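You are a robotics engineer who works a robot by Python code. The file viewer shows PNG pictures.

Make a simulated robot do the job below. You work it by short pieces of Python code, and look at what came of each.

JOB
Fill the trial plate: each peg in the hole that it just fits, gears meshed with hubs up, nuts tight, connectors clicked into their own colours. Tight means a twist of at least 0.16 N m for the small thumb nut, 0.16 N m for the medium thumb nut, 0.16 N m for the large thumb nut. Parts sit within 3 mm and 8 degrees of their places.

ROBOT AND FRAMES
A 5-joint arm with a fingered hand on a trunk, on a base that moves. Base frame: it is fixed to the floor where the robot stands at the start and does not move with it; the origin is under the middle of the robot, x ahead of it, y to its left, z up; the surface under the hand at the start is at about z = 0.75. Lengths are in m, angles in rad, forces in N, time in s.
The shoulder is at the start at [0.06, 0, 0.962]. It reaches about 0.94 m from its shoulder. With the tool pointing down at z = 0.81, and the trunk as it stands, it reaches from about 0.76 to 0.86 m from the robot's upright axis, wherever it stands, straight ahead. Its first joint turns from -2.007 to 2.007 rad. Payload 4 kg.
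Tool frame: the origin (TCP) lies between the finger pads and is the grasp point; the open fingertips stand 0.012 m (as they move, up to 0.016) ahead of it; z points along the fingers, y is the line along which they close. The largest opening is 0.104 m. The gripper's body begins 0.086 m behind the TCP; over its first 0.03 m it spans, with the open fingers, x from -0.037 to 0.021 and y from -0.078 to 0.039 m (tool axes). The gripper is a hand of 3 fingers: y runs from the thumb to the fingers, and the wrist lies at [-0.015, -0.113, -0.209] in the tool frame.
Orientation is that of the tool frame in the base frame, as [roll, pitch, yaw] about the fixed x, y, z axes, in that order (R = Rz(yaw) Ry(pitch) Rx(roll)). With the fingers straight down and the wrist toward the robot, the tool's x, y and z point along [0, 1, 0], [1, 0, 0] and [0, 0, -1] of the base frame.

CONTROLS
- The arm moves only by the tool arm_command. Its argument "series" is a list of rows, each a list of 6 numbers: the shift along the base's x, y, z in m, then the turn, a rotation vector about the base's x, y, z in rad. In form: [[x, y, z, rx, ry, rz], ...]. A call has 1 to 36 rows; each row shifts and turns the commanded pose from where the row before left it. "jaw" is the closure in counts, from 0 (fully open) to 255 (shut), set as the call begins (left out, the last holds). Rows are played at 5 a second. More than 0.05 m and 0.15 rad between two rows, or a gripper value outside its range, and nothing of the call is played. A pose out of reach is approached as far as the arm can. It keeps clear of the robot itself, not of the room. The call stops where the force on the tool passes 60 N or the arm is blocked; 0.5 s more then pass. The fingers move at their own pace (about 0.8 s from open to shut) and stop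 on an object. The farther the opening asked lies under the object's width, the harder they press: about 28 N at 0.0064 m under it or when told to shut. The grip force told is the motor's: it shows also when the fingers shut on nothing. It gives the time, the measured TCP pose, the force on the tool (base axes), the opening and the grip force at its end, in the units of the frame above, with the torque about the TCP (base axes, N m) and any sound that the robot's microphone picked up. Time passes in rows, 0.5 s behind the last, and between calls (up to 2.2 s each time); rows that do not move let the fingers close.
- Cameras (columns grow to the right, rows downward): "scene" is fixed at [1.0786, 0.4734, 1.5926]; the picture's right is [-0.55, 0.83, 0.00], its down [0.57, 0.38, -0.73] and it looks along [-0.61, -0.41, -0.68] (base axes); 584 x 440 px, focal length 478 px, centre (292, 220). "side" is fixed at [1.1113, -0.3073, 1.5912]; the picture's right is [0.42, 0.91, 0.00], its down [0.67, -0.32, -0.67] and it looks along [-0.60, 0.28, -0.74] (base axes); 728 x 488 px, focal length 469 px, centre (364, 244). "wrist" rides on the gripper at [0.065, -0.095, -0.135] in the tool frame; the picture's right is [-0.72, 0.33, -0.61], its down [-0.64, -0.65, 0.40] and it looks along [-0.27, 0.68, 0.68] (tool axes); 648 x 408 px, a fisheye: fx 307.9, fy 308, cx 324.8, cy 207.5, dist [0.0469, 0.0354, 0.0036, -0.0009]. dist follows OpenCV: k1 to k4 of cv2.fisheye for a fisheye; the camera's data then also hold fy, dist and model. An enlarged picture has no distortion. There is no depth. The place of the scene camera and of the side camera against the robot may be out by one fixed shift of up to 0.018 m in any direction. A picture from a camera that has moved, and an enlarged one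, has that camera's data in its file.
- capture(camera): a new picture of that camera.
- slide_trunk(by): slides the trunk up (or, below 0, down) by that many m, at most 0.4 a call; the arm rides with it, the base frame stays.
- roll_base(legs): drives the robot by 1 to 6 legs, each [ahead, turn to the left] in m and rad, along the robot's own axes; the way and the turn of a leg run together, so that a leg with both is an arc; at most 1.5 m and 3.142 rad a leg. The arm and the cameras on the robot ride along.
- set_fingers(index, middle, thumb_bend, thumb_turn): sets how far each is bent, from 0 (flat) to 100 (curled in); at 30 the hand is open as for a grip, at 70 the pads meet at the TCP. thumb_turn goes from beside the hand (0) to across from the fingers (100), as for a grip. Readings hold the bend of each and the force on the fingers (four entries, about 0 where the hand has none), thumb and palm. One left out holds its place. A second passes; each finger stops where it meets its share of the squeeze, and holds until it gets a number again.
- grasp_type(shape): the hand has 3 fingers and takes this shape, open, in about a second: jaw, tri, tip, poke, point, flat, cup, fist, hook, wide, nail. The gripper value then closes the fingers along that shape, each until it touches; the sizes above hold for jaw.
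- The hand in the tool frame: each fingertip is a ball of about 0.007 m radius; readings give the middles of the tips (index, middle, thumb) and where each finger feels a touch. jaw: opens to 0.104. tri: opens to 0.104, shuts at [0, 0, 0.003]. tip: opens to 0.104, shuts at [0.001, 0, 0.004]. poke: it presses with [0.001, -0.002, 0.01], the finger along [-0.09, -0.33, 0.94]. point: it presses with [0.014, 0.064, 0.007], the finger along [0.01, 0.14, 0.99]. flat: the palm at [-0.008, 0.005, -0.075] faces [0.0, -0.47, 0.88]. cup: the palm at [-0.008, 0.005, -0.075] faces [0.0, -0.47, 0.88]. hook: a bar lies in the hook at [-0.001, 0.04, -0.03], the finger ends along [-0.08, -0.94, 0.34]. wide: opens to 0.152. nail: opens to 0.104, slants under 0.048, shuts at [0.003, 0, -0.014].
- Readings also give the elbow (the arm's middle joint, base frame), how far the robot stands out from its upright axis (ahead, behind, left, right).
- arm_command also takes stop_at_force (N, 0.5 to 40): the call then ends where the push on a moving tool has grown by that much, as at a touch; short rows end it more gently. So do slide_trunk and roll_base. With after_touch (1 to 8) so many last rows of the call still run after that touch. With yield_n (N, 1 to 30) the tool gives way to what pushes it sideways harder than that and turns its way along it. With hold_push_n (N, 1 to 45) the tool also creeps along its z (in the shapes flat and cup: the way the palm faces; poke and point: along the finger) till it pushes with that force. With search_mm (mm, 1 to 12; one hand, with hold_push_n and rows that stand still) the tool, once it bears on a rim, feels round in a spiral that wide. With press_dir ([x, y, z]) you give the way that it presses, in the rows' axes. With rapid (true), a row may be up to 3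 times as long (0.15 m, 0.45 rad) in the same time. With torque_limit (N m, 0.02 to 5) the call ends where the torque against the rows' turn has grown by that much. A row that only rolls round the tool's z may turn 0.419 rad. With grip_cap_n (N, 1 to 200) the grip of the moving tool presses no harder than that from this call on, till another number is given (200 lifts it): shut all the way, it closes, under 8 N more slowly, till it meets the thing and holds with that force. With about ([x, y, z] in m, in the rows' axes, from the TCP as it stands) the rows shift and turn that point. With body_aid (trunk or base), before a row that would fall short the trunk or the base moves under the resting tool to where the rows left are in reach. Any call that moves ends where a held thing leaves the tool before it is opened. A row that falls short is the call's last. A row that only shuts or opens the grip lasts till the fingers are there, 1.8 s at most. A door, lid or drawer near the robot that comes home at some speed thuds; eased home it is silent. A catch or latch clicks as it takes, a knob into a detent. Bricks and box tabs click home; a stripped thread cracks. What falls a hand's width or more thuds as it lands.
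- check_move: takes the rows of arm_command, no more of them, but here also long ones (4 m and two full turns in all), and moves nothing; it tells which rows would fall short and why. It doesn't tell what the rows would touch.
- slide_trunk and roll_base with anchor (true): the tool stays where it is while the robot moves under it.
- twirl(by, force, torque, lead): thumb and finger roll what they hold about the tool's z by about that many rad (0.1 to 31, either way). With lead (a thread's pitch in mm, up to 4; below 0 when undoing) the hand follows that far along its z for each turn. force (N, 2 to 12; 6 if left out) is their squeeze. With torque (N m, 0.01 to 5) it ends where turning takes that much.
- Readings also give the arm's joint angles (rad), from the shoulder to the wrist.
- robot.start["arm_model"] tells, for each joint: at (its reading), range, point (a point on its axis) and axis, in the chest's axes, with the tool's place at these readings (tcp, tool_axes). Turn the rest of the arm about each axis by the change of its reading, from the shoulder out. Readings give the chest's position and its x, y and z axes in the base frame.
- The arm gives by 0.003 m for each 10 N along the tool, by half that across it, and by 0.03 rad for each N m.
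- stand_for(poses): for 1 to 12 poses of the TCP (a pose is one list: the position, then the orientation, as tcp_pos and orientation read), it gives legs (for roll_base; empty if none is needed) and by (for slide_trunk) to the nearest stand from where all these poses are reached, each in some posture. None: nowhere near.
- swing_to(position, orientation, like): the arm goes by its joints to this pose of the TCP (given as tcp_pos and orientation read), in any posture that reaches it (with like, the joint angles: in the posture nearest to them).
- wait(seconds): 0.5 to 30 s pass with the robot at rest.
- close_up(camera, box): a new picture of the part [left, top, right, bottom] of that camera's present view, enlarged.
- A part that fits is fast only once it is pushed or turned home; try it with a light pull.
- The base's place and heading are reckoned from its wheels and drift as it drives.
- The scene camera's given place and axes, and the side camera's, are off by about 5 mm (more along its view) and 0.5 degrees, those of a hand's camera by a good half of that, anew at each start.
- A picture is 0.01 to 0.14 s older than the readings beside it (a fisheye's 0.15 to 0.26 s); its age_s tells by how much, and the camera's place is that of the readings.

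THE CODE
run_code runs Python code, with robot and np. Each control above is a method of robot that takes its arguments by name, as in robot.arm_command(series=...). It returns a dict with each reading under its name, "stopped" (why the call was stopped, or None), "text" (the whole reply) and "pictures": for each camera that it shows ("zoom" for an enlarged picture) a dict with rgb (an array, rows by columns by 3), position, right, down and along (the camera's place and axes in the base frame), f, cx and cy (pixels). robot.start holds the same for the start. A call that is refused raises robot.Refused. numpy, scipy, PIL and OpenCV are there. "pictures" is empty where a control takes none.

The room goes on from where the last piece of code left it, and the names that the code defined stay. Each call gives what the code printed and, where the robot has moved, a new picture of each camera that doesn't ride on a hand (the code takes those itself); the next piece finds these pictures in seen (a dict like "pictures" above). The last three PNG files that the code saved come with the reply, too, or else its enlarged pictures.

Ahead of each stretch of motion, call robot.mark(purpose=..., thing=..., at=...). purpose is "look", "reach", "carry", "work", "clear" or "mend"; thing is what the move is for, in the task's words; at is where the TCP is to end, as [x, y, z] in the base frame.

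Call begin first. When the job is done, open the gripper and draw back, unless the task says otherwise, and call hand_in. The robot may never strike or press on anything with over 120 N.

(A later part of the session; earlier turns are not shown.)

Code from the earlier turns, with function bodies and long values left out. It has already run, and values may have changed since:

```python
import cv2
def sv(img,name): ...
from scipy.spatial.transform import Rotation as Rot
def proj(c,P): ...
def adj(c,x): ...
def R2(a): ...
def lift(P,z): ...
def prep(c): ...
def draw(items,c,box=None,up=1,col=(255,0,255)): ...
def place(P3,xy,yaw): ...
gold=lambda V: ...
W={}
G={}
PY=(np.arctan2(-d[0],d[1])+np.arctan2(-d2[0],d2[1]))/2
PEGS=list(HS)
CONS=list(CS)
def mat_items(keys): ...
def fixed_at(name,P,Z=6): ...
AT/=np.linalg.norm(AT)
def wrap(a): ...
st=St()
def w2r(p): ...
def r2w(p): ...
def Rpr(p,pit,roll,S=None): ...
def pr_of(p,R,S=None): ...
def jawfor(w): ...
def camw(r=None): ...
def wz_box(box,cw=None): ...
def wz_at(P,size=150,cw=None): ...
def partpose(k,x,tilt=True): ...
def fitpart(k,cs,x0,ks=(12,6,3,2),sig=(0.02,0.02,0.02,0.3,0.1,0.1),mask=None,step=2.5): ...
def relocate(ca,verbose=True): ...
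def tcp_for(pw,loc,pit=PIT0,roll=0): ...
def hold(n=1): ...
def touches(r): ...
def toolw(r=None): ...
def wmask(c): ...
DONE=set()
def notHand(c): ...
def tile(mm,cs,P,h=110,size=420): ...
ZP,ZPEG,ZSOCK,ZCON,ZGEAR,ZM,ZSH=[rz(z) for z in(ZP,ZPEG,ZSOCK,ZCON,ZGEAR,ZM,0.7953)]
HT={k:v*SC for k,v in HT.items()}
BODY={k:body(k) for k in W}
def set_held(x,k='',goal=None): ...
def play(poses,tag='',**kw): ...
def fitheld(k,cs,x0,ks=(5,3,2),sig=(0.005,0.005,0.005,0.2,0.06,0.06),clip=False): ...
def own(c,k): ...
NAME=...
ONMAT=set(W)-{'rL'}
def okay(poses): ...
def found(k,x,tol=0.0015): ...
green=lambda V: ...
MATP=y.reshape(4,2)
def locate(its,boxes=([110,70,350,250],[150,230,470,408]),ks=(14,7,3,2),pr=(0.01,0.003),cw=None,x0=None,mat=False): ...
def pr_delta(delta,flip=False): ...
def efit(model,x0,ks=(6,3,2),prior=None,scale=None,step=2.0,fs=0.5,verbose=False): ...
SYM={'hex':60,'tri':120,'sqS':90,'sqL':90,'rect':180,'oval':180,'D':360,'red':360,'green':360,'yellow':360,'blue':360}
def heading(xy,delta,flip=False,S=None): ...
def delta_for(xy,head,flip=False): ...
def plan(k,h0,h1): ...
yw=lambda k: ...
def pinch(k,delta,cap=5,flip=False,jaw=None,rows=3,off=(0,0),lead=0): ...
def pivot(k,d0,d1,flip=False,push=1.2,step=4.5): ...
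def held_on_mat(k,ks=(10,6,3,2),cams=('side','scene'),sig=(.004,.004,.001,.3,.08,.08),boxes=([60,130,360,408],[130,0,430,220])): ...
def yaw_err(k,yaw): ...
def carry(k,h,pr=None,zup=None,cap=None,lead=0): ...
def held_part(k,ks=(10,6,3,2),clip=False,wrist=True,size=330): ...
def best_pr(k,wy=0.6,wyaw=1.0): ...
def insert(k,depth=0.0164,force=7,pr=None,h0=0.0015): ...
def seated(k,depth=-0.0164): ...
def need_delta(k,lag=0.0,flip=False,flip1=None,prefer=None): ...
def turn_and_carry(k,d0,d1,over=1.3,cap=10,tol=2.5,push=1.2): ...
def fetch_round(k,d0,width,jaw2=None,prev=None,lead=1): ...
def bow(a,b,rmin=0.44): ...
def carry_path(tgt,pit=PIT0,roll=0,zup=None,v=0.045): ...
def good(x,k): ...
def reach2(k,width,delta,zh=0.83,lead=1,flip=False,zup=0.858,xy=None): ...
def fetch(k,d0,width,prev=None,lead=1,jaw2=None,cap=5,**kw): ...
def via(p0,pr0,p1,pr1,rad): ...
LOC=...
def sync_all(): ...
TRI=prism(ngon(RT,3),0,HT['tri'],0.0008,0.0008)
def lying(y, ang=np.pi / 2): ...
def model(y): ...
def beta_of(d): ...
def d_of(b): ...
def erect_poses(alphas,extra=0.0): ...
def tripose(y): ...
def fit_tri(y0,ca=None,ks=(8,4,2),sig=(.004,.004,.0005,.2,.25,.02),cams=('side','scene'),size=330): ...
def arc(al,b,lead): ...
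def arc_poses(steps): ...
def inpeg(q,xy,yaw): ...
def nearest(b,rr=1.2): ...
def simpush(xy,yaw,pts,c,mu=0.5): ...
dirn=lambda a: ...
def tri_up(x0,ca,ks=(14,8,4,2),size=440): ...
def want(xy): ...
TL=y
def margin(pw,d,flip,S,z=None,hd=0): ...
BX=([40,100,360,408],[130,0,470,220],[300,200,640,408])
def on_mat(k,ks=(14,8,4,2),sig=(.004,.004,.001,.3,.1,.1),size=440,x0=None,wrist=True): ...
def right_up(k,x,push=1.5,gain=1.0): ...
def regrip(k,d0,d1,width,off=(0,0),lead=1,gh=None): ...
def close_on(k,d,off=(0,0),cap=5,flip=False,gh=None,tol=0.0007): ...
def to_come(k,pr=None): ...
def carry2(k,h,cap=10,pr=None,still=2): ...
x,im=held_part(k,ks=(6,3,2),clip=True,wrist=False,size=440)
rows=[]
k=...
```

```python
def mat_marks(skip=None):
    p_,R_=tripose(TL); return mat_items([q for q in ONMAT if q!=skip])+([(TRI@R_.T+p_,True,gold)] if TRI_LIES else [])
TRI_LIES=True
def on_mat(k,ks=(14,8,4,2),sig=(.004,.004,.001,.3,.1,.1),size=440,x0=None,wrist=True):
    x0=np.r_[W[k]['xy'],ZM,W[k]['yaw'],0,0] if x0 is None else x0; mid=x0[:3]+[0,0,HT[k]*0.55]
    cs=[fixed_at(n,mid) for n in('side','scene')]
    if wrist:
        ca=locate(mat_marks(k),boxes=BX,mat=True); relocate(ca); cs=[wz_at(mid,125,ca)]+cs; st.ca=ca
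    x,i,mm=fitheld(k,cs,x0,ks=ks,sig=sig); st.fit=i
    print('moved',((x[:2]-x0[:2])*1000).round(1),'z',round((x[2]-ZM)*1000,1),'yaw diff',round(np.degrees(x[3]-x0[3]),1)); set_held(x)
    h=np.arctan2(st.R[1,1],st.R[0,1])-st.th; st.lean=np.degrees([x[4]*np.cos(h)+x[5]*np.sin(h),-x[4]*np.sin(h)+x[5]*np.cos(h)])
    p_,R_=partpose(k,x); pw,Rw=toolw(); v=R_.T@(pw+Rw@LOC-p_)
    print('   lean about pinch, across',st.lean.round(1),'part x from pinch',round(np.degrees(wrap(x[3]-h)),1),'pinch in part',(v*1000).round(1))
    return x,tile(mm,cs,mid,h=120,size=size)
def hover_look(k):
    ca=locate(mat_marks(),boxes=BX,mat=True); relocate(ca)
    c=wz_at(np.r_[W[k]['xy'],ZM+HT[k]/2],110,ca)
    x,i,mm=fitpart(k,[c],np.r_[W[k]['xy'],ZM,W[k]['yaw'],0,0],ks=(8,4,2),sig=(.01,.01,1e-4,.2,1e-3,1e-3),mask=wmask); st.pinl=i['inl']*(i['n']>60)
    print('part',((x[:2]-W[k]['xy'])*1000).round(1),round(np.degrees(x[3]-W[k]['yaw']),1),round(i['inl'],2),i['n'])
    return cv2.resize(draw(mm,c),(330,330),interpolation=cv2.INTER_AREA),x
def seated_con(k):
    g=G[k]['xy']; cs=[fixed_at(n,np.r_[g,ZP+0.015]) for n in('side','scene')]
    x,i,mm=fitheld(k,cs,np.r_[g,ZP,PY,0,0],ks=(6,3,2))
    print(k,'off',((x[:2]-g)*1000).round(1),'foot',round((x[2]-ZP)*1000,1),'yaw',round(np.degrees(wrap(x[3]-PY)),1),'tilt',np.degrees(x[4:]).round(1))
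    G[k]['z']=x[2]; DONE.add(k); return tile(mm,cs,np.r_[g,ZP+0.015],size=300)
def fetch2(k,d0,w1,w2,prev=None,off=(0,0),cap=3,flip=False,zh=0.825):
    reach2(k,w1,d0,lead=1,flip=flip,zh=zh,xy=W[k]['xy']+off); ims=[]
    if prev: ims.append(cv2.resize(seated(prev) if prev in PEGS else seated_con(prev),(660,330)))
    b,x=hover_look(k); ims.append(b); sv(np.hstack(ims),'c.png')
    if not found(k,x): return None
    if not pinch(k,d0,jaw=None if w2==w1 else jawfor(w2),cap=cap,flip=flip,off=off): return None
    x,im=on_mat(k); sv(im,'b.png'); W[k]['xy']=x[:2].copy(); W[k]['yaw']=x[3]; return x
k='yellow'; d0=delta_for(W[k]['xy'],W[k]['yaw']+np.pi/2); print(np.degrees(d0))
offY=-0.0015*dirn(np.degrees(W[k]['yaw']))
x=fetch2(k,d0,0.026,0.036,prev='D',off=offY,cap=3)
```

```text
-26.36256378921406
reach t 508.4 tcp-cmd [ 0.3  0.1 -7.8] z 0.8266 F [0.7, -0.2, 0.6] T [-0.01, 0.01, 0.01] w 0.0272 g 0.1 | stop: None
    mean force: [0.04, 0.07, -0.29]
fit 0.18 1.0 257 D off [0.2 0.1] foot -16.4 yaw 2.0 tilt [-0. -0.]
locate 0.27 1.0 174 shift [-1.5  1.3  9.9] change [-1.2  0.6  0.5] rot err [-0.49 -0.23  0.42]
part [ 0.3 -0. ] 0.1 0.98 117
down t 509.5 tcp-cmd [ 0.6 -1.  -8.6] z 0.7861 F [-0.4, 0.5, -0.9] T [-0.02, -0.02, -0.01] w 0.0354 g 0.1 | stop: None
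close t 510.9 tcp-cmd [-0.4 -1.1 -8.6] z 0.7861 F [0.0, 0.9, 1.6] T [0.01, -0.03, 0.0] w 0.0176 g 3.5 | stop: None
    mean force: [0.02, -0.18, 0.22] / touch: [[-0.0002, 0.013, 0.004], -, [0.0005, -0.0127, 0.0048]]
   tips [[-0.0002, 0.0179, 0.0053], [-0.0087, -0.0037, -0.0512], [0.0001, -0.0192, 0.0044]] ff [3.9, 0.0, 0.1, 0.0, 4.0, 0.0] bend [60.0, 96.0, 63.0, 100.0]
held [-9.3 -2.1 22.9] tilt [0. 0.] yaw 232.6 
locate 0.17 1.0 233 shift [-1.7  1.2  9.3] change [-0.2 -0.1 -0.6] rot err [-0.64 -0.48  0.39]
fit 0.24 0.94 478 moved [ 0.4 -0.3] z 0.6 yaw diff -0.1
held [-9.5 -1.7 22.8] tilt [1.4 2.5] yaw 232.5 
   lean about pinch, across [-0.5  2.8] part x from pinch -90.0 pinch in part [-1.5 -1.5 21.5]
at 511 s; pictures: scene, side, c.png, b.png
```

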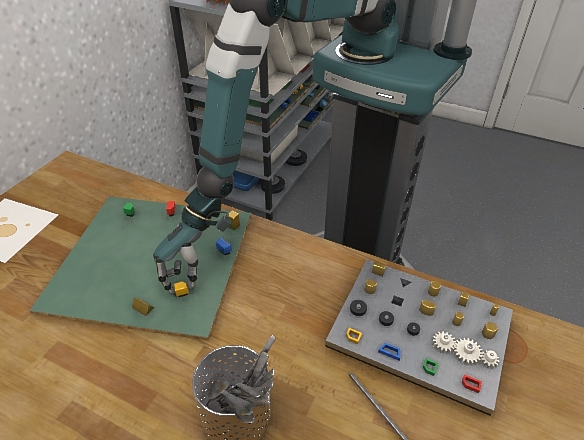

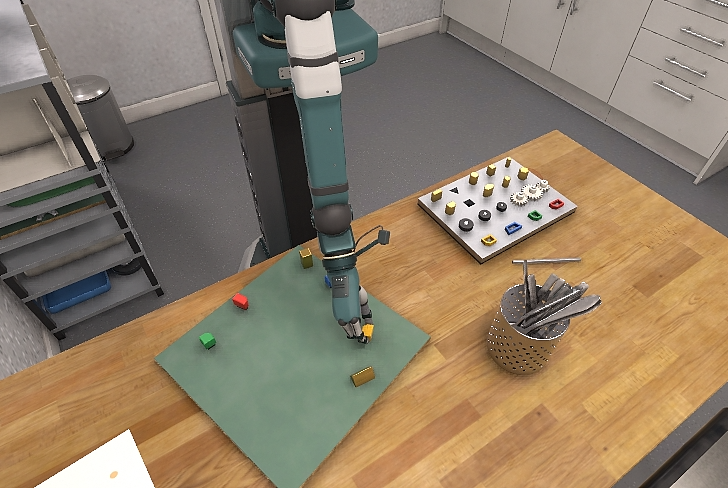

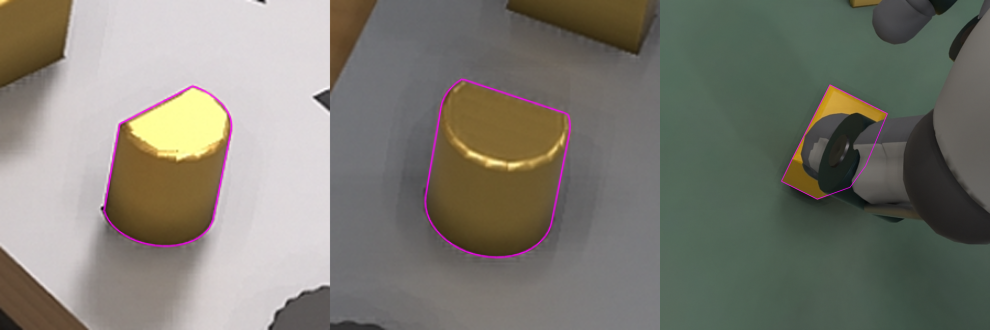

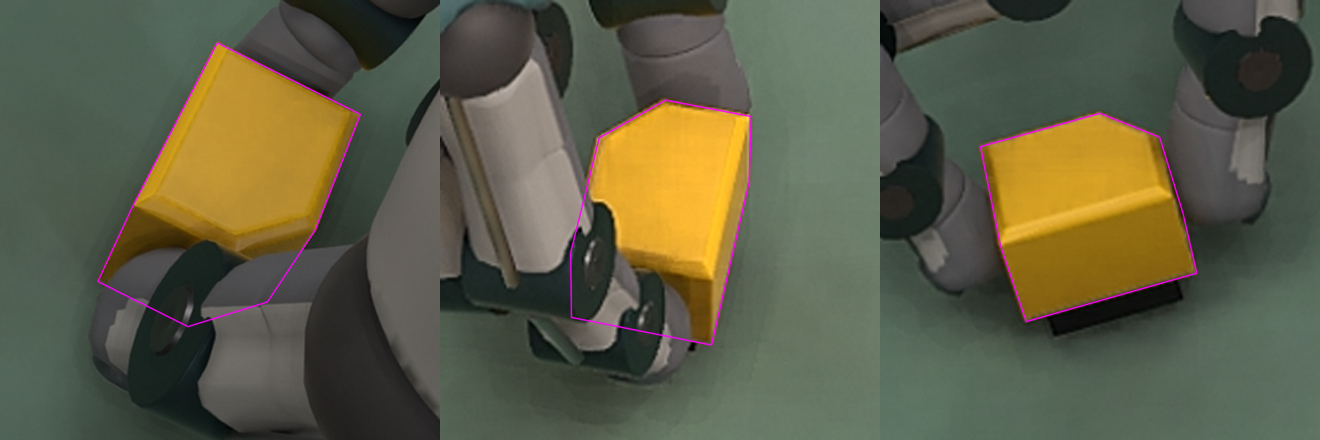

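```python
def lean_of(d): return np.arcsin(np.clip(np.tan(d)*AT[1]/AT[2],-1,1))
def stroke(k,d0,d1,flip=False,push=1.8,K=0.011,extra=(0,0),w=0.10,go=True):
    q0=r2w(st.p+st.R@LOC); ds=np.linspace(d0,d1,200); Rs=[Rpr(st.p,*pr_delta(d,flip)) for d in ds]
    u=np.r_[0,np.cumsum([Rot.from_matrix(b@a.T).magnitude() for a,b in zip(Rs[:-1],Rs[1:])])]; n=int(np.ceil(u[-1]/w))+2
    hs=np.array([np.arctan2(R[1,1],R[0,1])-st.th for R in Rs]); dl=np.r_[0,np.diff(lean_of(ds))]
    drift=np.cumsum(-K*dl[:,None]*np.c_[-np.sin(hs),np.cos(hs)],0)+np.outer(u/u[-1],extra)
    sp=np.minimum(1,np.minimum(np.arange(n)+0.6,n-np.arange(n)-0.4)/2); P=[]
    for f in np.cumsum(sp)/sp.sum():
        pr=pr_delta(np.interp(f*u[-1],u,ds),flip); q=q0+[np.interp(f*u[-1],u,drift[:,0]),np.interp(f*u[-1],u,drift[:,1]),0]; p=tcp_for(q,LOC,*pr); P.append((p,Rpr(p,*pr)))
    P+=P[-1:]*2
    if not okay(P): raise RuntimeError('path')
    if not go: return P
    robot.mark(purpose='work',thing=NAME[k],at=list(P[-1][0])); h0=np.arctan2(st.R[1,1],st.R[0,1])
    r=play(P,'stroke',**(dict(hold_push_n=push,press_dir=[0,0,-1]) if push else {})); touches(r)
    dh=wrap(np.arctan2(st.R[1,1],st.R[0,1])-h0); W[k]['yaw']+=dh; W[k]['xy']=q0[:2]+drift[-1]+R2(dh)@(W[k]['xy']-q0[:2]); print('hand turned',round(np.degrees(dh),1),'drift',(drift[-1]*1000).round(1))
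    return r
d1=np.radians(45)
r=stroke(k,d0,d1,push=1.7)
x,im=on_mat(k); sv(im,'a.png'); W[k]['xy']=x[:2].copy(); W[k]['yaw']=x[3]
```

```text
stroke t 515.7 tcp-cmd [  1.1  -0.8 -10. ] z 0.7839 F [0.1, 0.2, 2.2] T [-0.01, 0.03, -0.03] w 0.0166 g 2.8 | stop: None
    mean force: [-0.37, 0.21, 1.21] / touch: [[0.0, 0.013, 0.0041], -, [-0.0002, -0.0132, 0.0029]]
   tips [[-0.0001, 0.0159, 0.0037], [-0.008, -0.0033, -0.0529], [-0.0005, -0.016, 0.003]] ff [3.0, 0.0, 0.0, 0.0, 3.4, 0.0] bend [62.0, 97.0, 64.0, 100.0]
hand turned 76.0 drift [  1.3 -12.4]
locate 0.17 0.97 99 shift [ 0.9  1.  12.6] change [ 2.6 -0.2  3.3] rot err [-0.42  0.04  0.47]
fit 0.24 0.86 345 moved [ 4.2 -7.2] z 3.6 yaw diff -2.6
held [ 3.9 -0.9 22.4] tilt [-25.5 -18.5] yaw 306.0 
   lean about pinch, across [-31.5   1.4] part x from pinch -92.6 pinch in part [-2.  -1.7 19.2]
at 516 s; pictures: scene, side, a.png
```

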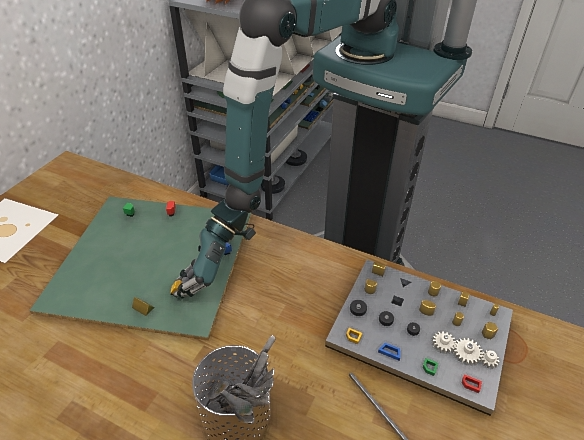

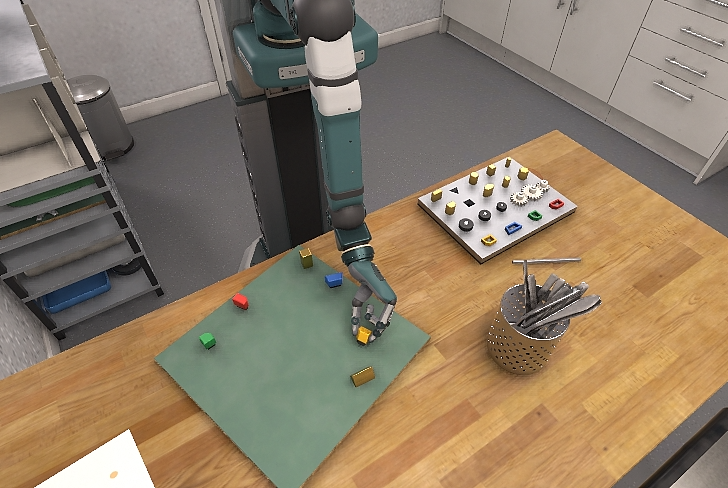

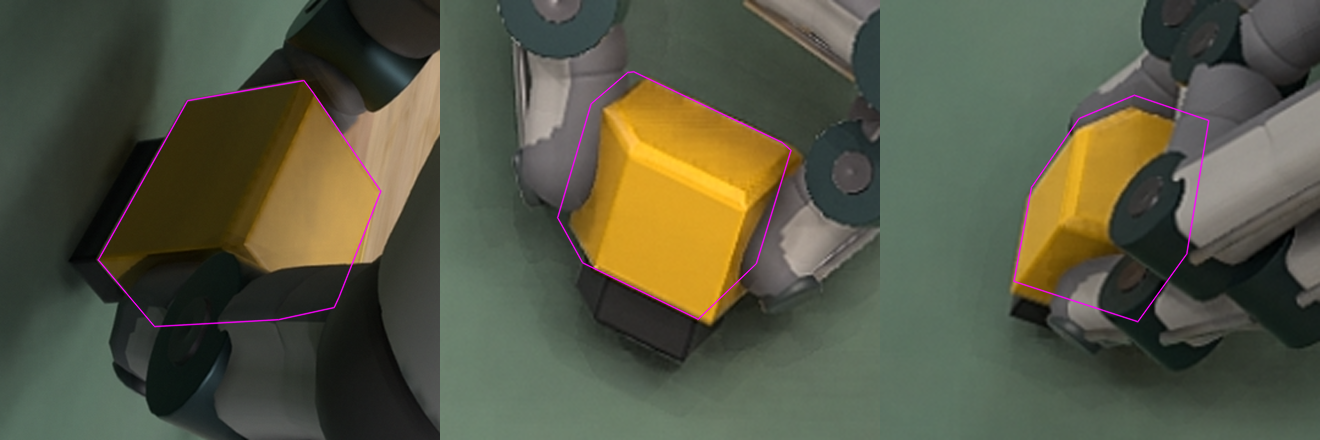

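```python
x2,im=on_mat(k,x0=x,ks=(8,4,2),sig=(.004,.004,.004,.3,.2,.2),wrist=False); sv(im,'a.png')
x3,im=on_mat(k,x0=x,ks=(8,4,2),sig=(.004,.004,.004,.3,.2,.2)); sv(im,'b.png')
print(st.r['tcp_pos'],st.p,st.t)
```

```text
fit 0.1 0.92 181 moved [1.9 1.1] z 3.8 yaw diff -0.2
held [ 3.5  1.2 22.6] tilt [-26.3 -19.3] yaw 305.8 
   lean about pinch, across [-32.6   1.3] part x from pinch -92.8 pinch in part [-1.9 -3.8 19.2]
locate 0.12 0.99 135 shift [ 2.   1.3 12.2] change [ 1.1  0.4 -0.3] rot err [-0.37  0.08  0.61]
fit 0.16 0.87 343 moved [-0.5 -0.4] z 3.8 yaw diff 0.3
held [ 3.7 -0.5 22.8] tilt [-25.3 -18.7] yaw 306.3 
   lean about pinch, across [-31.4   1.2] part x from pinch -92.3 pinch in part [-2.3 -2.  19.5]
[0.6677, -0.0922, 0.7839] [ 0.6666 -0.0914  0.7939] [0.002  0.0013 0.0122]
at 516 s; pictures: a.png, b.png
```

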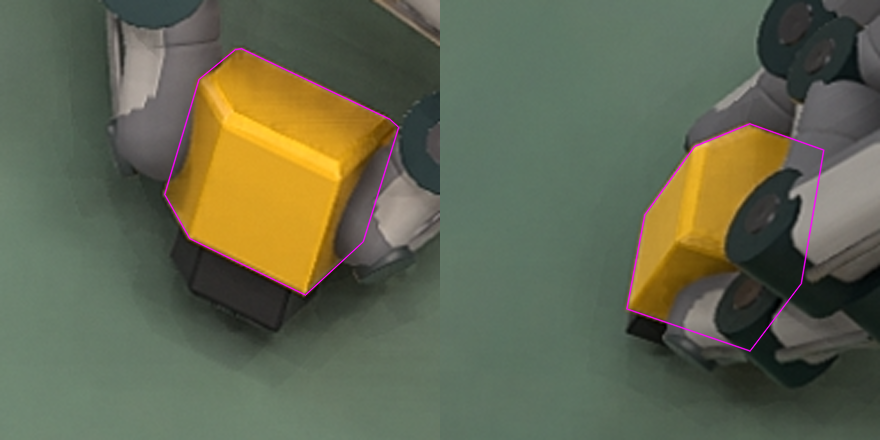

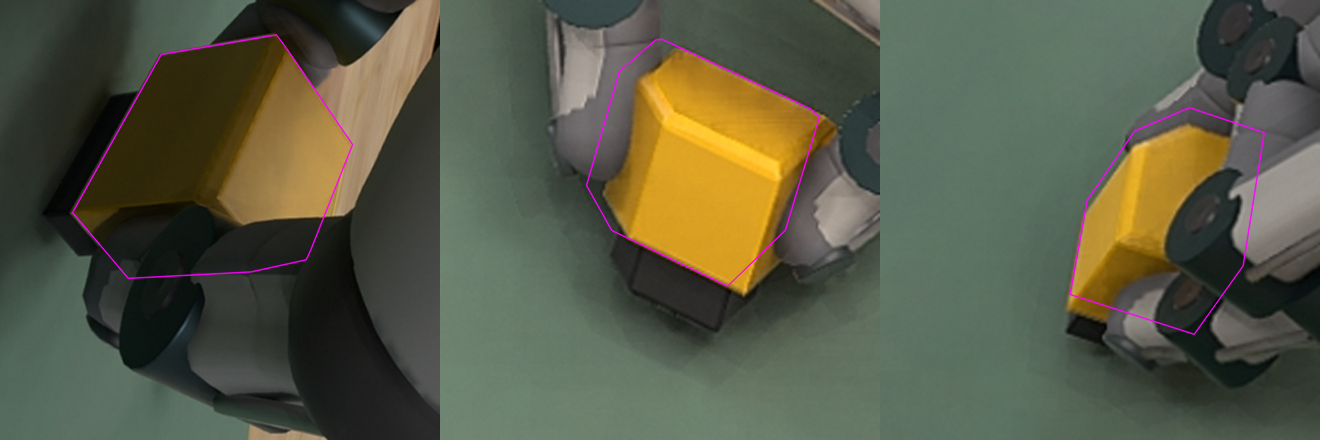

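```python
def on_mat(k,ks=(14,8,4,2),sig=(.004,.004,.002,.3,.15,.15),size=440,x0=None,marks=None):
    x0=np.r_[W[k]['xy'],ZM,W[k]['yaw'],0,0] if x0 is None else np.array(x0); mid=x0[:3]+[0,0,HT[k]*0.55]
    fx=[fixed_at(n,mid) for n in('side','scene')]; marks=mat_marks(k) if marks is None else marks
    ca=locate(marks,boxes=BX,mat=True); cs=[wz_at(mid,125,ca)]+fx
    x,i,mm=fitheld(k,cs,x0,ks=ks,sig=sig)
    xf,i_f,_=fitheld(k,fx,x,ks=(10,6,3,2),sig=sig)
    if i_f['inl']>0.85 and i_f['n']>110 and np.linalg.norm(xf[:3]-x[:3])>0.0008:
        p_,R_=partpose(k,xf); cw=dict(pos=ca['pos']+(xf[:3]-x[:3]),R=ca['R'])
        print('| shifted',((xf[:3]-x[:3])*1000).round(1),end=' ')
        ca=cw; cs=[wz_at(mid,125,ca)]+fx; x,i,mm=fitheld(k,cs,xf,ks=(5,3,2),sig=sig)
    relocate(ca); st.ca=ca; st.fit=i
    print('moved',((x[:2]-x0[:2])*1000).round(1),'z',round((x[2]-ZM)*1000,1),'yaw diff',round(np.degrees(x[3]-x0[3]),1)); set_held(x)
    h=np.arctan2(st.R[1,1],st.R[0,1])-st.th; st.lean=np.degrees([x[4]*np.cos(h)+x[5]*np.sin(h),-x[4]*np.sin(h)+x[5]*np.cos(h)])
    p_,R_=partpose(k,x); pw,Rw=toolw(); v=R_.T@(pw+Rw@LOC-p_); st.pin=v
    print('   lean about pinch, across',st.lean.round(1),'part x from pinch',round(np.degrees(wrap(x[3]-h)),1),'pinch in part',(v*1000).round(1))
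    return x,tile(mm,cs,mid,h=120,size=size)
x,im=on_mat(k,x0=x2,ks=(8,4,2))
def d_of_lean(l): return np.arctan(np.sin(l)*AT[2]/AT[1])
def stroke(k,d0,d1,flip=False,pre=0.0,sink=0.0,bump=0.0,K=0.011,extra=(0,0),w=0.10,go=True,push=0):
    q0=r2w(st.p+st.R@LOC); ds=np.linspace(d0,d1,200); Rs=[Rpr(st.p,*pr_delta(d,flip)) for d in ds]
    u=np.r_[0,np.cumsum([Rot.from_matrix(b@a.T).magnitude() for a,b in zip(Rs[:-1],Rs[1:])])]; n=int(np.ceil(u[-1]/w))+2
    hs=np.array([np.arctan2(R[1,1],R[0,1])-st.th for R in Rs]); L=lean_of(ds); dl=np.r_[0,np.diff(L)]; fl=(L-L[0])/(L[-1]-L[0])
    drift=np.cumsum(-K*dl[:,None]*np.c_[-np.sin(hs),np.cos(hs)],0)+np.outer(u/u[-1],extra)
    dq=np.c_[drift,-pre-sink*fl+bump*np.sin(np.pi*fl)**0.7*(fl<1)]; dq=np.nan_to_num(dq)
    sp=np.minimum(1,np.minimum(np.arange(n)+0.6,n-np.arange(n)-0.4)/2); P=[(st.p-[0,0,pre],st.R)] if pre else []
    for f in np.cumsum(sp)/sp.sum():
        pr=pr_delta(np.interp(f*u[-1],u,ds),flip); q=q0+[np.interp(f*u[-1],u,dq[:,j]) for j in range(3)]; p=tcp_for(q,LOC,*pr); P.append((p,Rpr(p,*pr)))
    P+=P[-1:]*2
    if not okay(P): raise RuntimeError('path')
    if not go: return P
    robot.mark(purpose=st.why,thing=NAME[k],at=list(P[-1][0])); h0=np.arctan2(st.R[1,1],st.R[0,1])
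    r=play(P,'stroke',**(dict(hold_push_n=push,press_dir=[0,0,-1]) if push else {})); touches(r)
    dh=wrap(np.arctan2(st.R[1,1],st.R[0,1])-h0); W[k]['yaw']+=dh; W[k]['xy']=q0[:2]+drift[-1]+R2(dh)@(W[k]['xy']-q0[:2]); print('hand turned',round(np.degrees(dh),1),'drift',(drift[-1]*1000).round(1))
    return r
db=d_of_lean(lean_of(d1)+np.radians(st.lean[0])); print('back to',np.degrees(db))
q=r2w(st.p+st.R@LOC); W[k]['yaw']=x[3]; W[k]['xy']=q[:2]-R2(x[3])@st.pin[:2]
P=stroke(k,d1,db,K=0,sink=(q[2]-ZM)-st.pin[2]-0.0003,bump=0.002,w=0.13,go=False); print([round((r2w(p+R@LOC)[2]-ZM)*1000,1) for p,R in P])
```

```text
locate 0.12 0.99 133 fit 0.31 0.81 279 fit 0.09 0.93 180 shift [ 4.1  2.1 11.7] change [ 2.   0.7 -0.5] rot err [-0.29  0.11  0.61]
moved [0.2 0.2] z 4.0 yaw diff 0.1
held [ 3.2  4.7 23.8] tilt [-25.8 -18.8] yaw 305.9 
   lean about pinch, across [-31.9   1.4] part x from pinch -92.7 pinch in part [-2.7 -7.4 20.1]
back to 21.235056869303353
[np.float64(20.3), np.float64(21.3), np.float64(21.9), np.float64(22.1), np.float64(21.9), np.float64(21.5), np.float64(20.9), np.float64(20.4), np.float64(20.4), np.float64(20.4)]
at 516 s; pictures: scene, side, 903_zoom.png, 904_zoom.png, 905_zoom.png
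```

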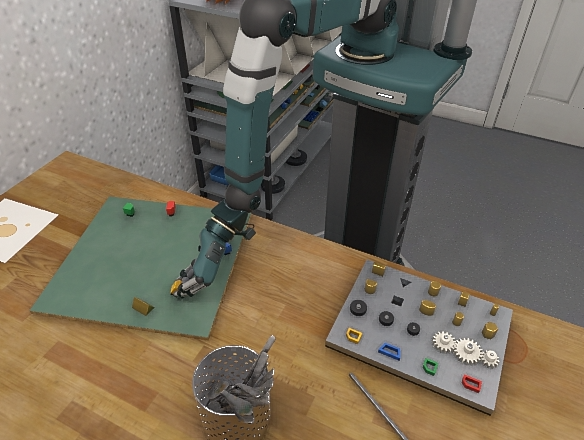

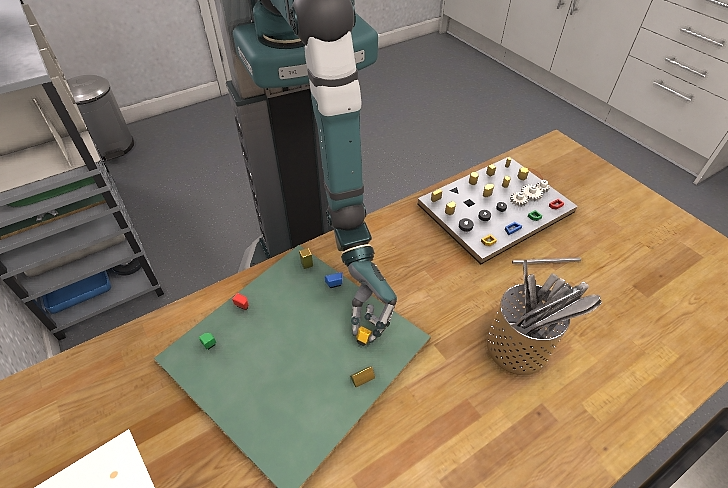

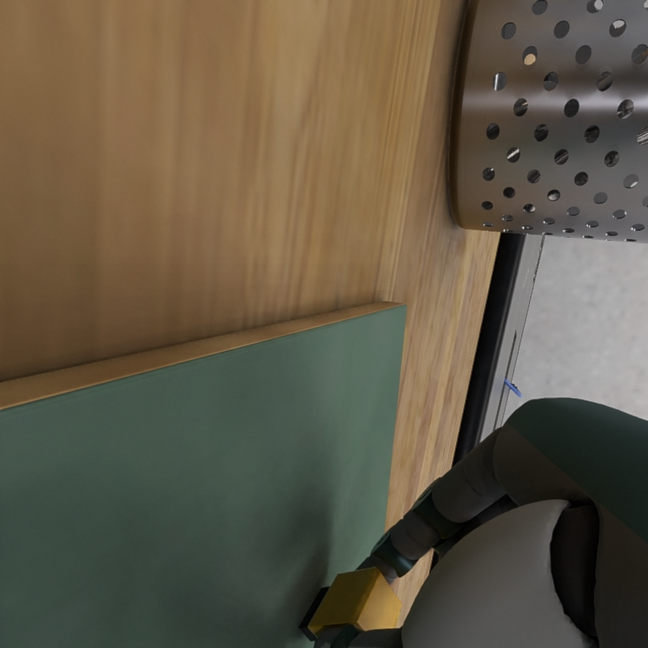

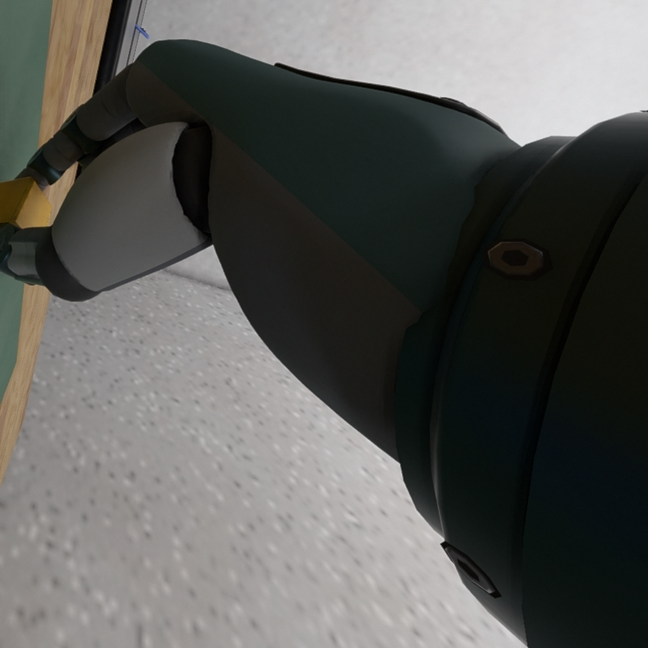

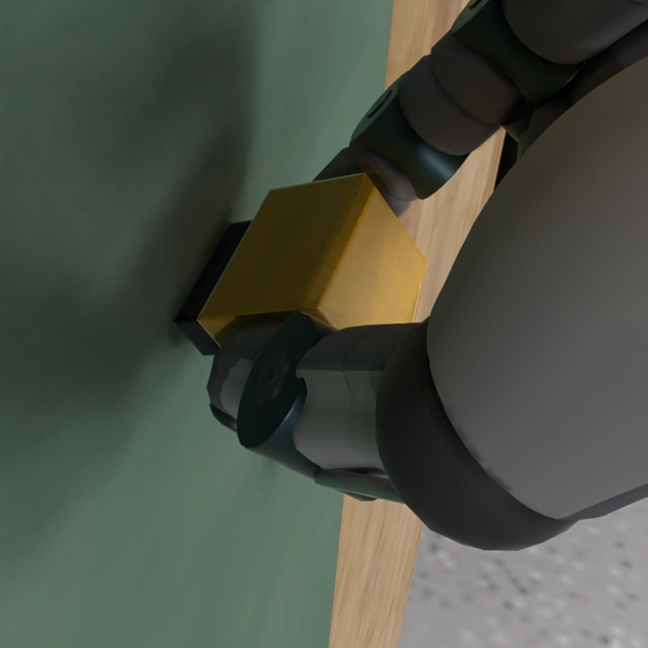

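```python
def cam_by_part(k,x,marks,pr=(0.004,0.005),ks=(14,7,3,2),cw=None):
    cw=cw or camw(); p_,R_=partpose(k,x); mid=p_+R_@[0,0,HT[k]*0.6]
    c0=wz_at(mid,125,cw); cs=[wz_box(b,cw) for b in BX[:2]]
    its=list(marks)
    for a,b in zip(MATP,np.roll(MATP,-1,0)):
        for f in np.arange(0,1,0.125):
            p,q=a+(b-a)*f,a+(b-a)*(f+0.125); m=MATP.mean(0)-(p+q)/2; its.append((lift(np.array([p,q,(p+q)/2+0.05*m]),ZM),False,green,'edge'))
    vis=[]
    for c in cs:
        prep(c)
        for it in its:
            if np.min((it[0]-c['pos'])@c['R'][2])<0.05: continue
            u,v=proj(c,it[0].mean(0))
            if -20<u<c['img'].shape[1]+20 and -20<v<c['img'].shape[0]+20: vis.append((c,it))
    prep(c0)
    def msk(c,it):
        nh=notHand(c)
        if len(it)<4: return nh
        a,b=proj(c,it[0][:2]); t=(b-a)/np.linalg.norm(b-a)
        return lambda p,n:nh(p,n)&(np.abs((p-a)@[t[1],-t[0]])<0.05)&(np.arange(len(p))%4==0)
    def model(y):
        D={id(c):adj(c,y) for c in cs+[c0]}; d0_=D[id(c0)]
        return [(D[id(c)],)+tuple(it[:3])+(msk(D[id(c)],it),) for c,it in vis]+[(d0_,P@R_.T+p_,h,wv,own(d0_,k)) for P,h,wv in BODY[k]]
    y,i=efit(model,np.zeros(6),ks=ks,step=3,scale=[1e-3]*3+[3e-3]*3,prior=lambda y:np.r_[y[:3]/pr[0],np.tile(y[3:]/pr[1],4)/2])
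    ca=adj(cs[0],y); print('cam',round(i['med'],2),round(i['inl'],2),i['n'],end=' '); st.loc=i
    return dict(pos=ca['pos'],R=ca['R'])
def on_mat(k,ks=(14,8,4,2),sig=(.004,.004,.002,.3,.15,.15),size=440,x0=None,marks=None):
    x0=np.r_[W[k]['xy'],ZM,W[k]['yaw'],0,0] if x0 is None else np.array(x0); mid=x0[:3]+[0,0,HT[k]*0.55]
    fx=[fixed_at(n,mid) for n in('side','scene')]; marks=mat_marks(k) if marks is None else marks
    xf,i_f,_=fitheld(k,fx,x0,ks=(22,)+tuple(ks),sig=sig)
    ca=cam_by_part(k,xf,marks) if i_f['inl']>0.8 and i_f['n']>90 else locate(marks,boxes=BX[:2],mat=True,pr=(0.003,0.003))
    cs=[wz_at(mid,125,ca)]+fx; x,i,mm=fitheld(k,cs,xf if i_f['inl']>0.8 and i_f['n']>90 else x0,ks=ks[1:],sig=sig)
    relocate(ca); st.ca=ca; st.fit=i
    print('moved',((x[:2]-x0[:2])*1000).round(1),'z',round((x[2]-ZM)*1000,1),'yaw diff',round(np.degrees(x[3]-x0[3]),1)); set_held(x)
    h=np.arctan2(st.R[1,1],st.R[0,1])-st.th; st.lean=np.degrees([x[4]*np.cos(h)+x[5]*np.sin(h),-x[4]*np.sin(h)+x[5]*np.cos(h)])
    p_,R_=partpose(k,x); pw,Rw=toolw(); v=R_.T@(pw+Rw@LOC-p_); st.pin=v
    print('   lean about pinch, across',st.lean.round(1),'part x from pinch',round(np.degrees(wrap(x[3]-h)),1),'pinch in part',(v*1000).round(1))
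    return x,tile(mm,cs,mid,h=120,size=size)
st.t=np.array([-0.001,0.001,0.011])
x,im=on_mat(k,x0=x2,ks=(8,6,4,2)); sv(im,'a.png')
```

```text
fit 0.1 0.93 181 cam 0.26 0.9 231 fit 0.23 0.92 400 shift [-1.6 -0.1 12.7] change [-0.6 -1.1  1.7] rot err [-0.59  0.24  0.54]
moved [-0.1  0. ] z 3.7 yaw diff 0.2
held [ 3.9 -1.4 21.9] tilt [-26.1 -18.6] yaw 306.0 
   lean about pinch, across [-32.    1.7] part x from pinch -92.6 pinch in part [-1.6 -1.3 18.7]
at 516 s; pictures: a.png
```

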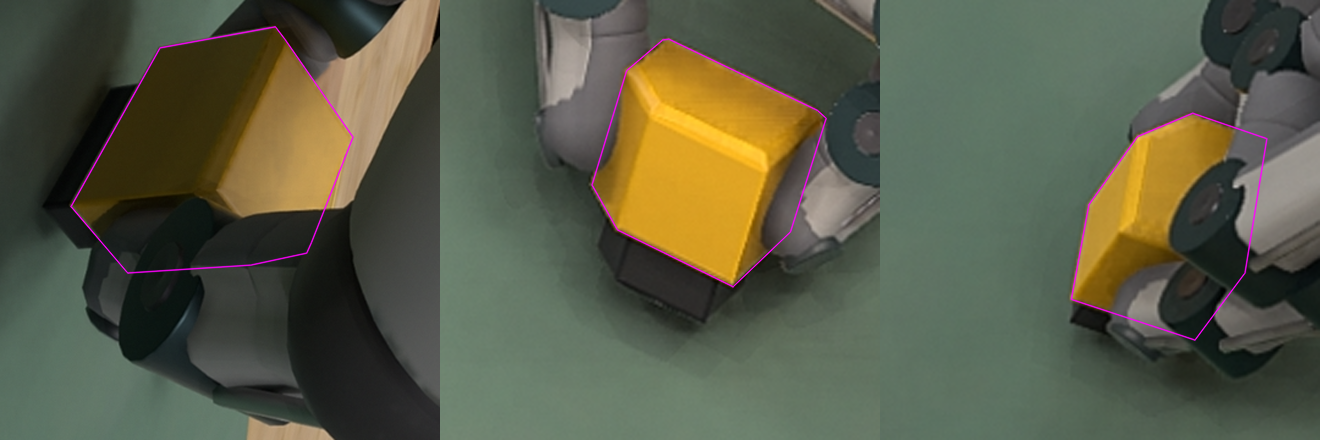

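```python
db=d_of_lean(lean_of(d1)+np.radians(st.lean[0])); print('back to',np.degrees(db))
q=r2w(st.p+st.R@LOC); W[k]['yaw']=x[3]; W[k]['xy']=q[:2]-R2(x[3])@st.pin[:2]; st.why='mend'
r=stroke(k,d1,db,K=0,sink=(q[2]-ZM)-st.pin[2]-0.0003,bump=0.002,w=0.13)
x,im=on_mat(k); sv(im,'a.png'); W[k]['xy']=x[:2].copy(); W[k]['yaw']=x[3]
if np.abs(st.lean).max()<4 and st.fit['inl']>0.8:
    st.why='work'
    r=stroke(k,db,d1,K=0.02,pre=0.0018+max(0,x[2]-ZM),sink=0.0045,w=0.09)
    x,im=on_mat(k); sv(im,'b.png'); W[k]['xy']=x[:2].copy(); W[k]['yaw']=x[3]
```

```text
back to 21.079205224807886
stroke t 517.8 tcp-cmd [  0.5  -1.2 -11. ] z 0.7842 F [-0.5, -0.6, 2.7] T [0.02, -0.04, 0.01] w 0.0166 g 3.4 | stop: None
    mean force: [-0.63, -0.65, 2.23] / touch: [[-0.0003, 0.0131, 0.0044], -, [0.0, -0.0131, 0.0022]]
   tips [[-0.0001, 0.0159, 0.0037], [-0.008, -0.0033, -0.0529], [-0.0005, -0.016, 0.003]] ff [2.8, 0.0, 0.1, 0.0, 3.5, 0.0] bend [62.0, 97.0, 64.0, 100.0]
hand turned -26.1 drift [0. 0.]
fit 0.18 0.95 131 cam 0.17 0.97 276 fit 0.26 0.99 358 shift [-1.2  0.5 12.1] change [ 0.3  0.6 -0.7] rot err [-0.23 -0.04  0.41]
moved [ 0.6 -4.1] z 1.3 yaw diff 0.9
held [ 0.3 -0.8 22.6] tilt [-9.5 -1.6] yaw 280.9 
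   lean about pinch, across [-9.6  0.5] part x from pinch -91.6 pinch in part [-2.1 -1.5 19. ]
at 518 s; pictures: scene, side, a.png
```

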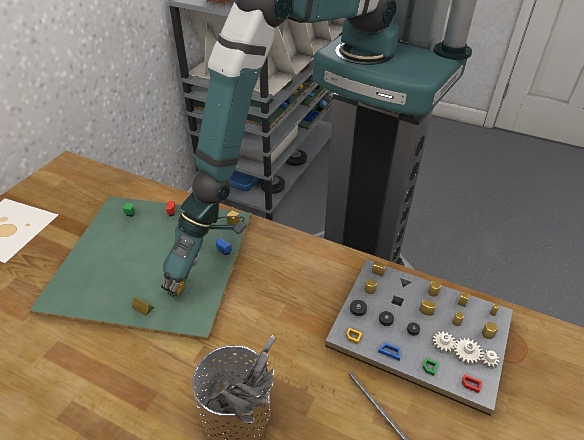

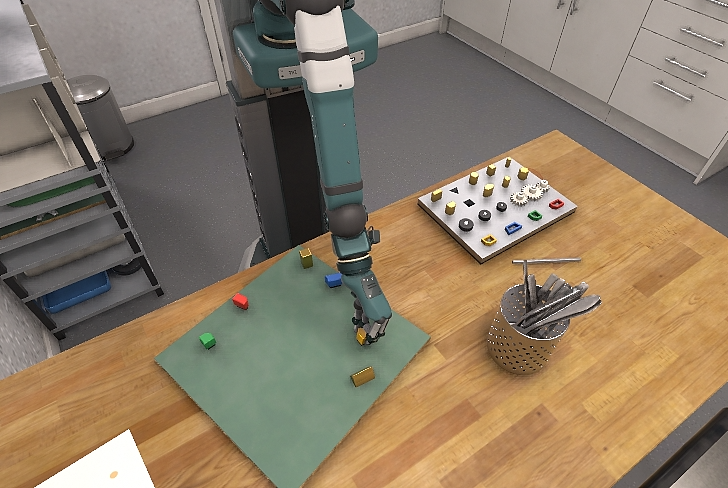

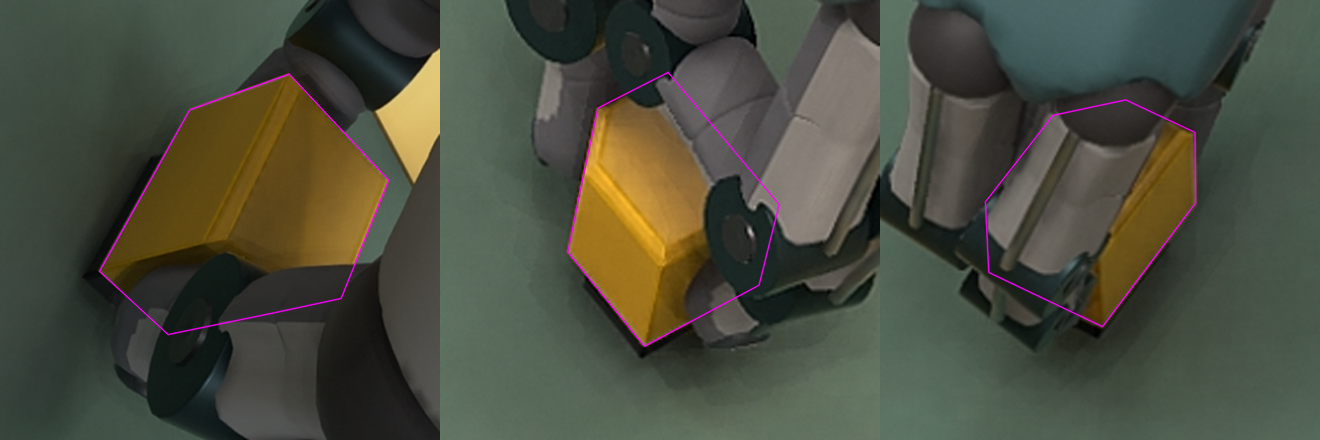

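```python
def stroke(k,d0,d1,flip=False,pre=0.0,sink=0.0,first=0.0,K=0.011,extra=(0,0),w=0.10,go=True):
    ds=np.linspace(d0,d1,200); Rs=[Rpr(st.p,*pr_delta(d,flip)) for d in ds]; hs=np.array([np.arctan2(R[1,1],R[0,1])-st.th for R in Rs])
    L=lean_of(ds); dl=np.r_[0,np.diff(L)]; fl=(L-L[0])/(L[-1]-L[0]); left=np.c_[-np.sin(hs),np.cos(hs)]
    s0=np.r_[first*left[0],-pre]; qa=r2w(st.p+st.R@LOC); q0=qa+s0; pr0=pr_delta(d0,flip); P=[]
    for f in((0.5,1.0) if first else (1.0,) if pre else ()):
        p=tcp_for(qa+s0*[f,f,1],LOC,*pr0); P.append((p,Rpr(p,*pr0)))
    u=np.r_[0,np.cumsum([Rot.from_matrix(b@a.T).magnitude() for a,b in zip(Rs[:-1],Rs[1:])])]; n=int(np.ceil(u[-1]/w))+2
    drift=np.cumsum(-K*dl[:,None]*left,0)+np.outer(u/u[-1],extra); dq=np.c_[drift,-sink*fl]
    sp=np.minimum(1,np.minimum(np.arange(n)+0.6,n-np.arange(n)-0.4)/2)
    for f in np.cumsum(sp)/sp.sum():
        pr=pr_delta(np.interp(f*u[-1],u,ds),flip); q=q0+[np.interp(f*u[-1],u,dq[:,j]) for j in range(3)]; p=tcp_for(q,LOC,*pr); P.append((p,Rpr(p,*pr)))
    P+=P[-1:]*2
    if not okay(P): raise RuntimeError('path')
    if not go: return P
    robot.mark(purpose='work',thing=NAME[k],at=list(P[-1][0])); h0=np.arctan2(st.R[1,1],st.R[0,1])
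    r=play(P,'stroke'); touches(r)
    dh=wrap(np.arctan2(st.R[1,1],st.R[0,1])-h0); W[k]['yaw']+=dh; W[k]['xy']=q0[:2]+drift[-1]-R2(W[k]['yaw'])@st.pin[:2]; print('hand turned',round(np.degrees(dh),1),'drift',(drift[-1]*1000).round(1))
    return r
r=stroke(k,db,d1,K=0.02,pre=0.0007,sink=0.004,first=-0.0045,w=0.09)
x,im=on_mat(k); sv(im,'b.png'); W[k]['xy']=x[:2].copy(); W[k]['yaw']=x[3]
```

```text
stroke t 520.9 tcp-cmd [ 0.7 -1.4 -9.9] z 0.7796 F [-0.8, 1.7, 3.5] T [-0.04, 0.02, 0.01] w 0.0165 g 3.0 | stop: None
    mean force: [-1.54, 1.73, 3.89] / touch: [[0.0, 0.0128, 0.004], -, [-0.0005, -0.0135, 0.0032]]
   tips [[-0.0001, 0.0159, 0.0037], [-0.008, -0.0033, -0.0529], [-0.0005, -0.016, 0.003]] ff [3.5, 0.0, 0.0, 0.0, 3.7, 0.1] bend [62.0, 97.0, 64.0, 100.0]
hand turned 24.9 drift [ 5.1 -9.8]
fit 0.19 0.91 196 cam 0.32 0.92 170 fit 0.17 0.93 343 shift [-0.9  0.5 11.8] change [ 0.4 -0.  -0.2] rot err [-0.3   0.32  0.38]
moved [-1.7  1.6] z 0.3 yaw diff -1.5
held [11.3 -0.7 13.4] tilt [0.4 0.4] yaw 304.2 
   lean about pinch, across [0.5 0.1] part x from pinch -93.2 pinch in part [-0.1 -1.4 14.9]
at 521 s; pictures: scene, side, b.png
```

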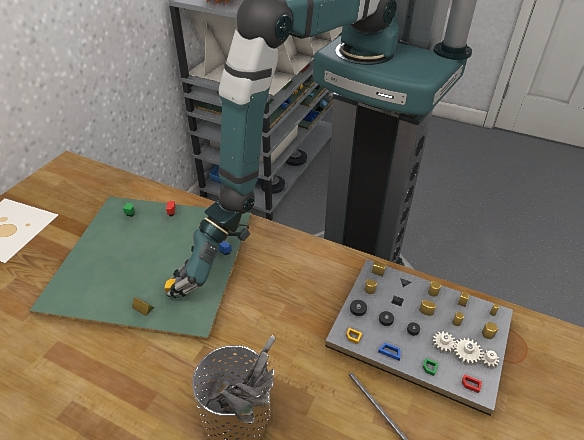

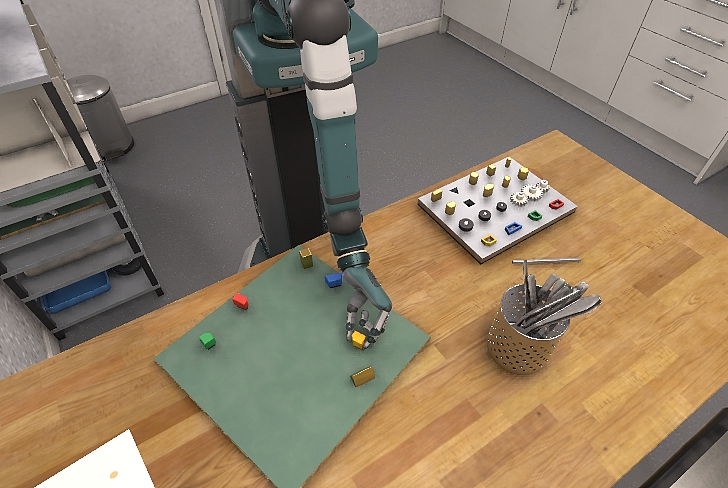

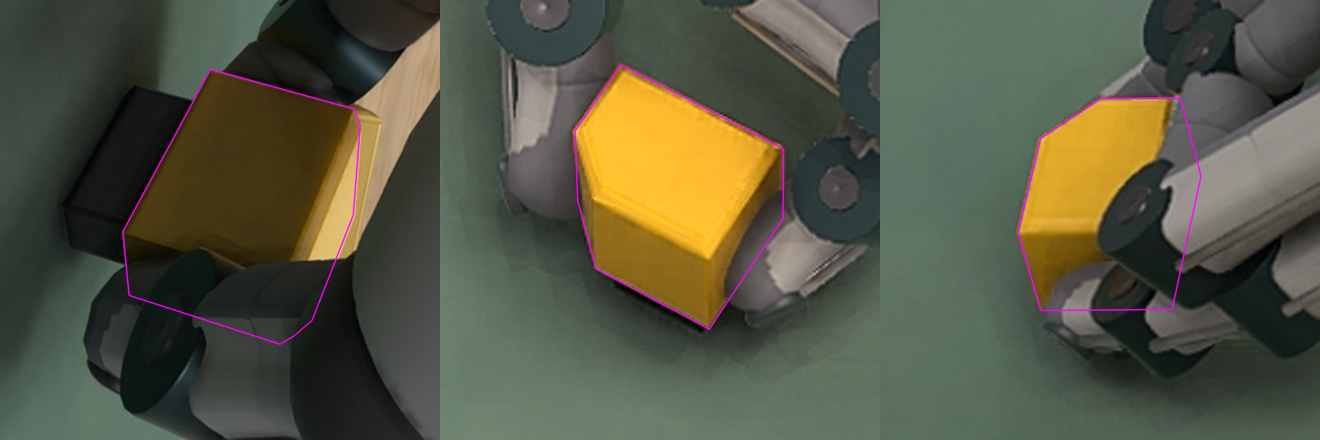

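```python
print('aligned delta',np.degrees(delta_for(W[k]['xy'],W[k]['yaw'])))
d2=np.radians(-42); hd2=np.degrees(heading(w2r(np.r_[W[k]['xy'],.8])[:2],d2)); off2=-0.0013*dirn(hd2)
r=regrip(k,d1,d2,0.040,off=off2,gh=0.0255)
x,im=on_mat(k); sv(im,'a.png')
if st.fit['inl']>0.75 and np.abs(st.lean).max()<2 and np.linalg.norm(x[:2]-W[k]['xy'])<0.003 and abs(np.degrees(x[3]-W[k]['yaw']))<4:
    W[k]['xy']=x[:2].copy(); W[k]['yaw']=x[3]
    r=close_on(k,d2,off=off2,cap=3,gh=0.0255); x,im=on_mat(k); sv(im,'b.png'); W[k]['xy']=x[:2].copy(); W[k]['yaw']=x[3]
    d3=need_delta(k,prefer=np.radians(-10)); print(np.degrees(d3))
```

```text
aligned delta -42.227356118602714
regrip t 526.7 tcp-cmd [  1.6  -2.  -10.4] z 0.7895 F [0.6, -0.1, 0.2] T [-0.02, -0.01, 0.0] w 0.0381 g 0.2 | stop: None
    mean force: [0.1, 0.18, -0.08]
   tips [[0.0004, 0.0281, 0.004], [-0.0087, -0.0039, -0.0485], [0.0001, -0.0281, 0.0036]] ff [0.0, 0.0, 0.1, 0.0, 0.0, 0.1] bend [53.0, 93.0, 55.0, 100.0]
fit 0.21 0.98 291 cam 0.16 0.91 455 fit 0.13 0.95 570 shift [-1.4  2.1 12.6] change [-0.6  1.6  0.8] rot err [-0.59 -0.09  0.21]
moved [-0.3 -0. ] z 0.3 yaw diff 1.2
held [-16.4  -2.6  21.6] tilt [0.1 0.2] yaw 305.4 
   lean about pinch, across [-0.1  0.2] part x from pinch 1.2 pinch in part [ 0.4 -0.2 24.4]
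   correction [-0.9  1.6  0.8]
centre t 527.3 tcp-cmd [  0.3  -2.3 -12.5] z 0.7882 F [0.3, -0.3, -0.9] T [0.0, -0.02, 0.01] w 0.0381 g 0.1 | stop: None
close t 528.8 tcp-cmd [  0.3  -2.1 -12.8] z 0.7879 F [0.1, 0.0, -0.8] T [-0.02, -0.02, 0.03] w 0.0141 g 3.0 | stop: None
    mean force: [0.12, 0.01, -0.14] / touch: [[0.0001, 0.0062, 0.0042], -, [-0.0002, -0.0132, 0.0032]]
   tips [[0.0009, 0.0128, 0.0057], [-0.0087, -0.0039, -0.0517], [0.0005, -0.0187, 0.0025]] ff [3.3, 0.0, 0.0, 0.0, 3.3, 0.0] bend [64.0, 96.0, 62.0, 100.0]
held [-17.2  -0.8  22.2] tilt [0. 0.] yaw 305.4 
fit 0.28 0.96 244 cam 0.12 0.93 399 fit 0.15 0.97 445 shift [-2.   2.2 12.8] change [-0.6  0.1  0.2] rot err [-0.55 -0.15  0.22]
moved [-0.7  0.9] z 0.8 yaw diff 1.4
held [-16.8  -2.4  21.1] tilt [-1.6 -1.5] yaw 306.8 
   lean about pinch, across [ 0.3 -2.1] part x from pinch 2.4 pinch in part [ 1.2  0.6 24.4]
-20.585846743514107
at 529 s; pictures: scene, side, a.png, b.png
```

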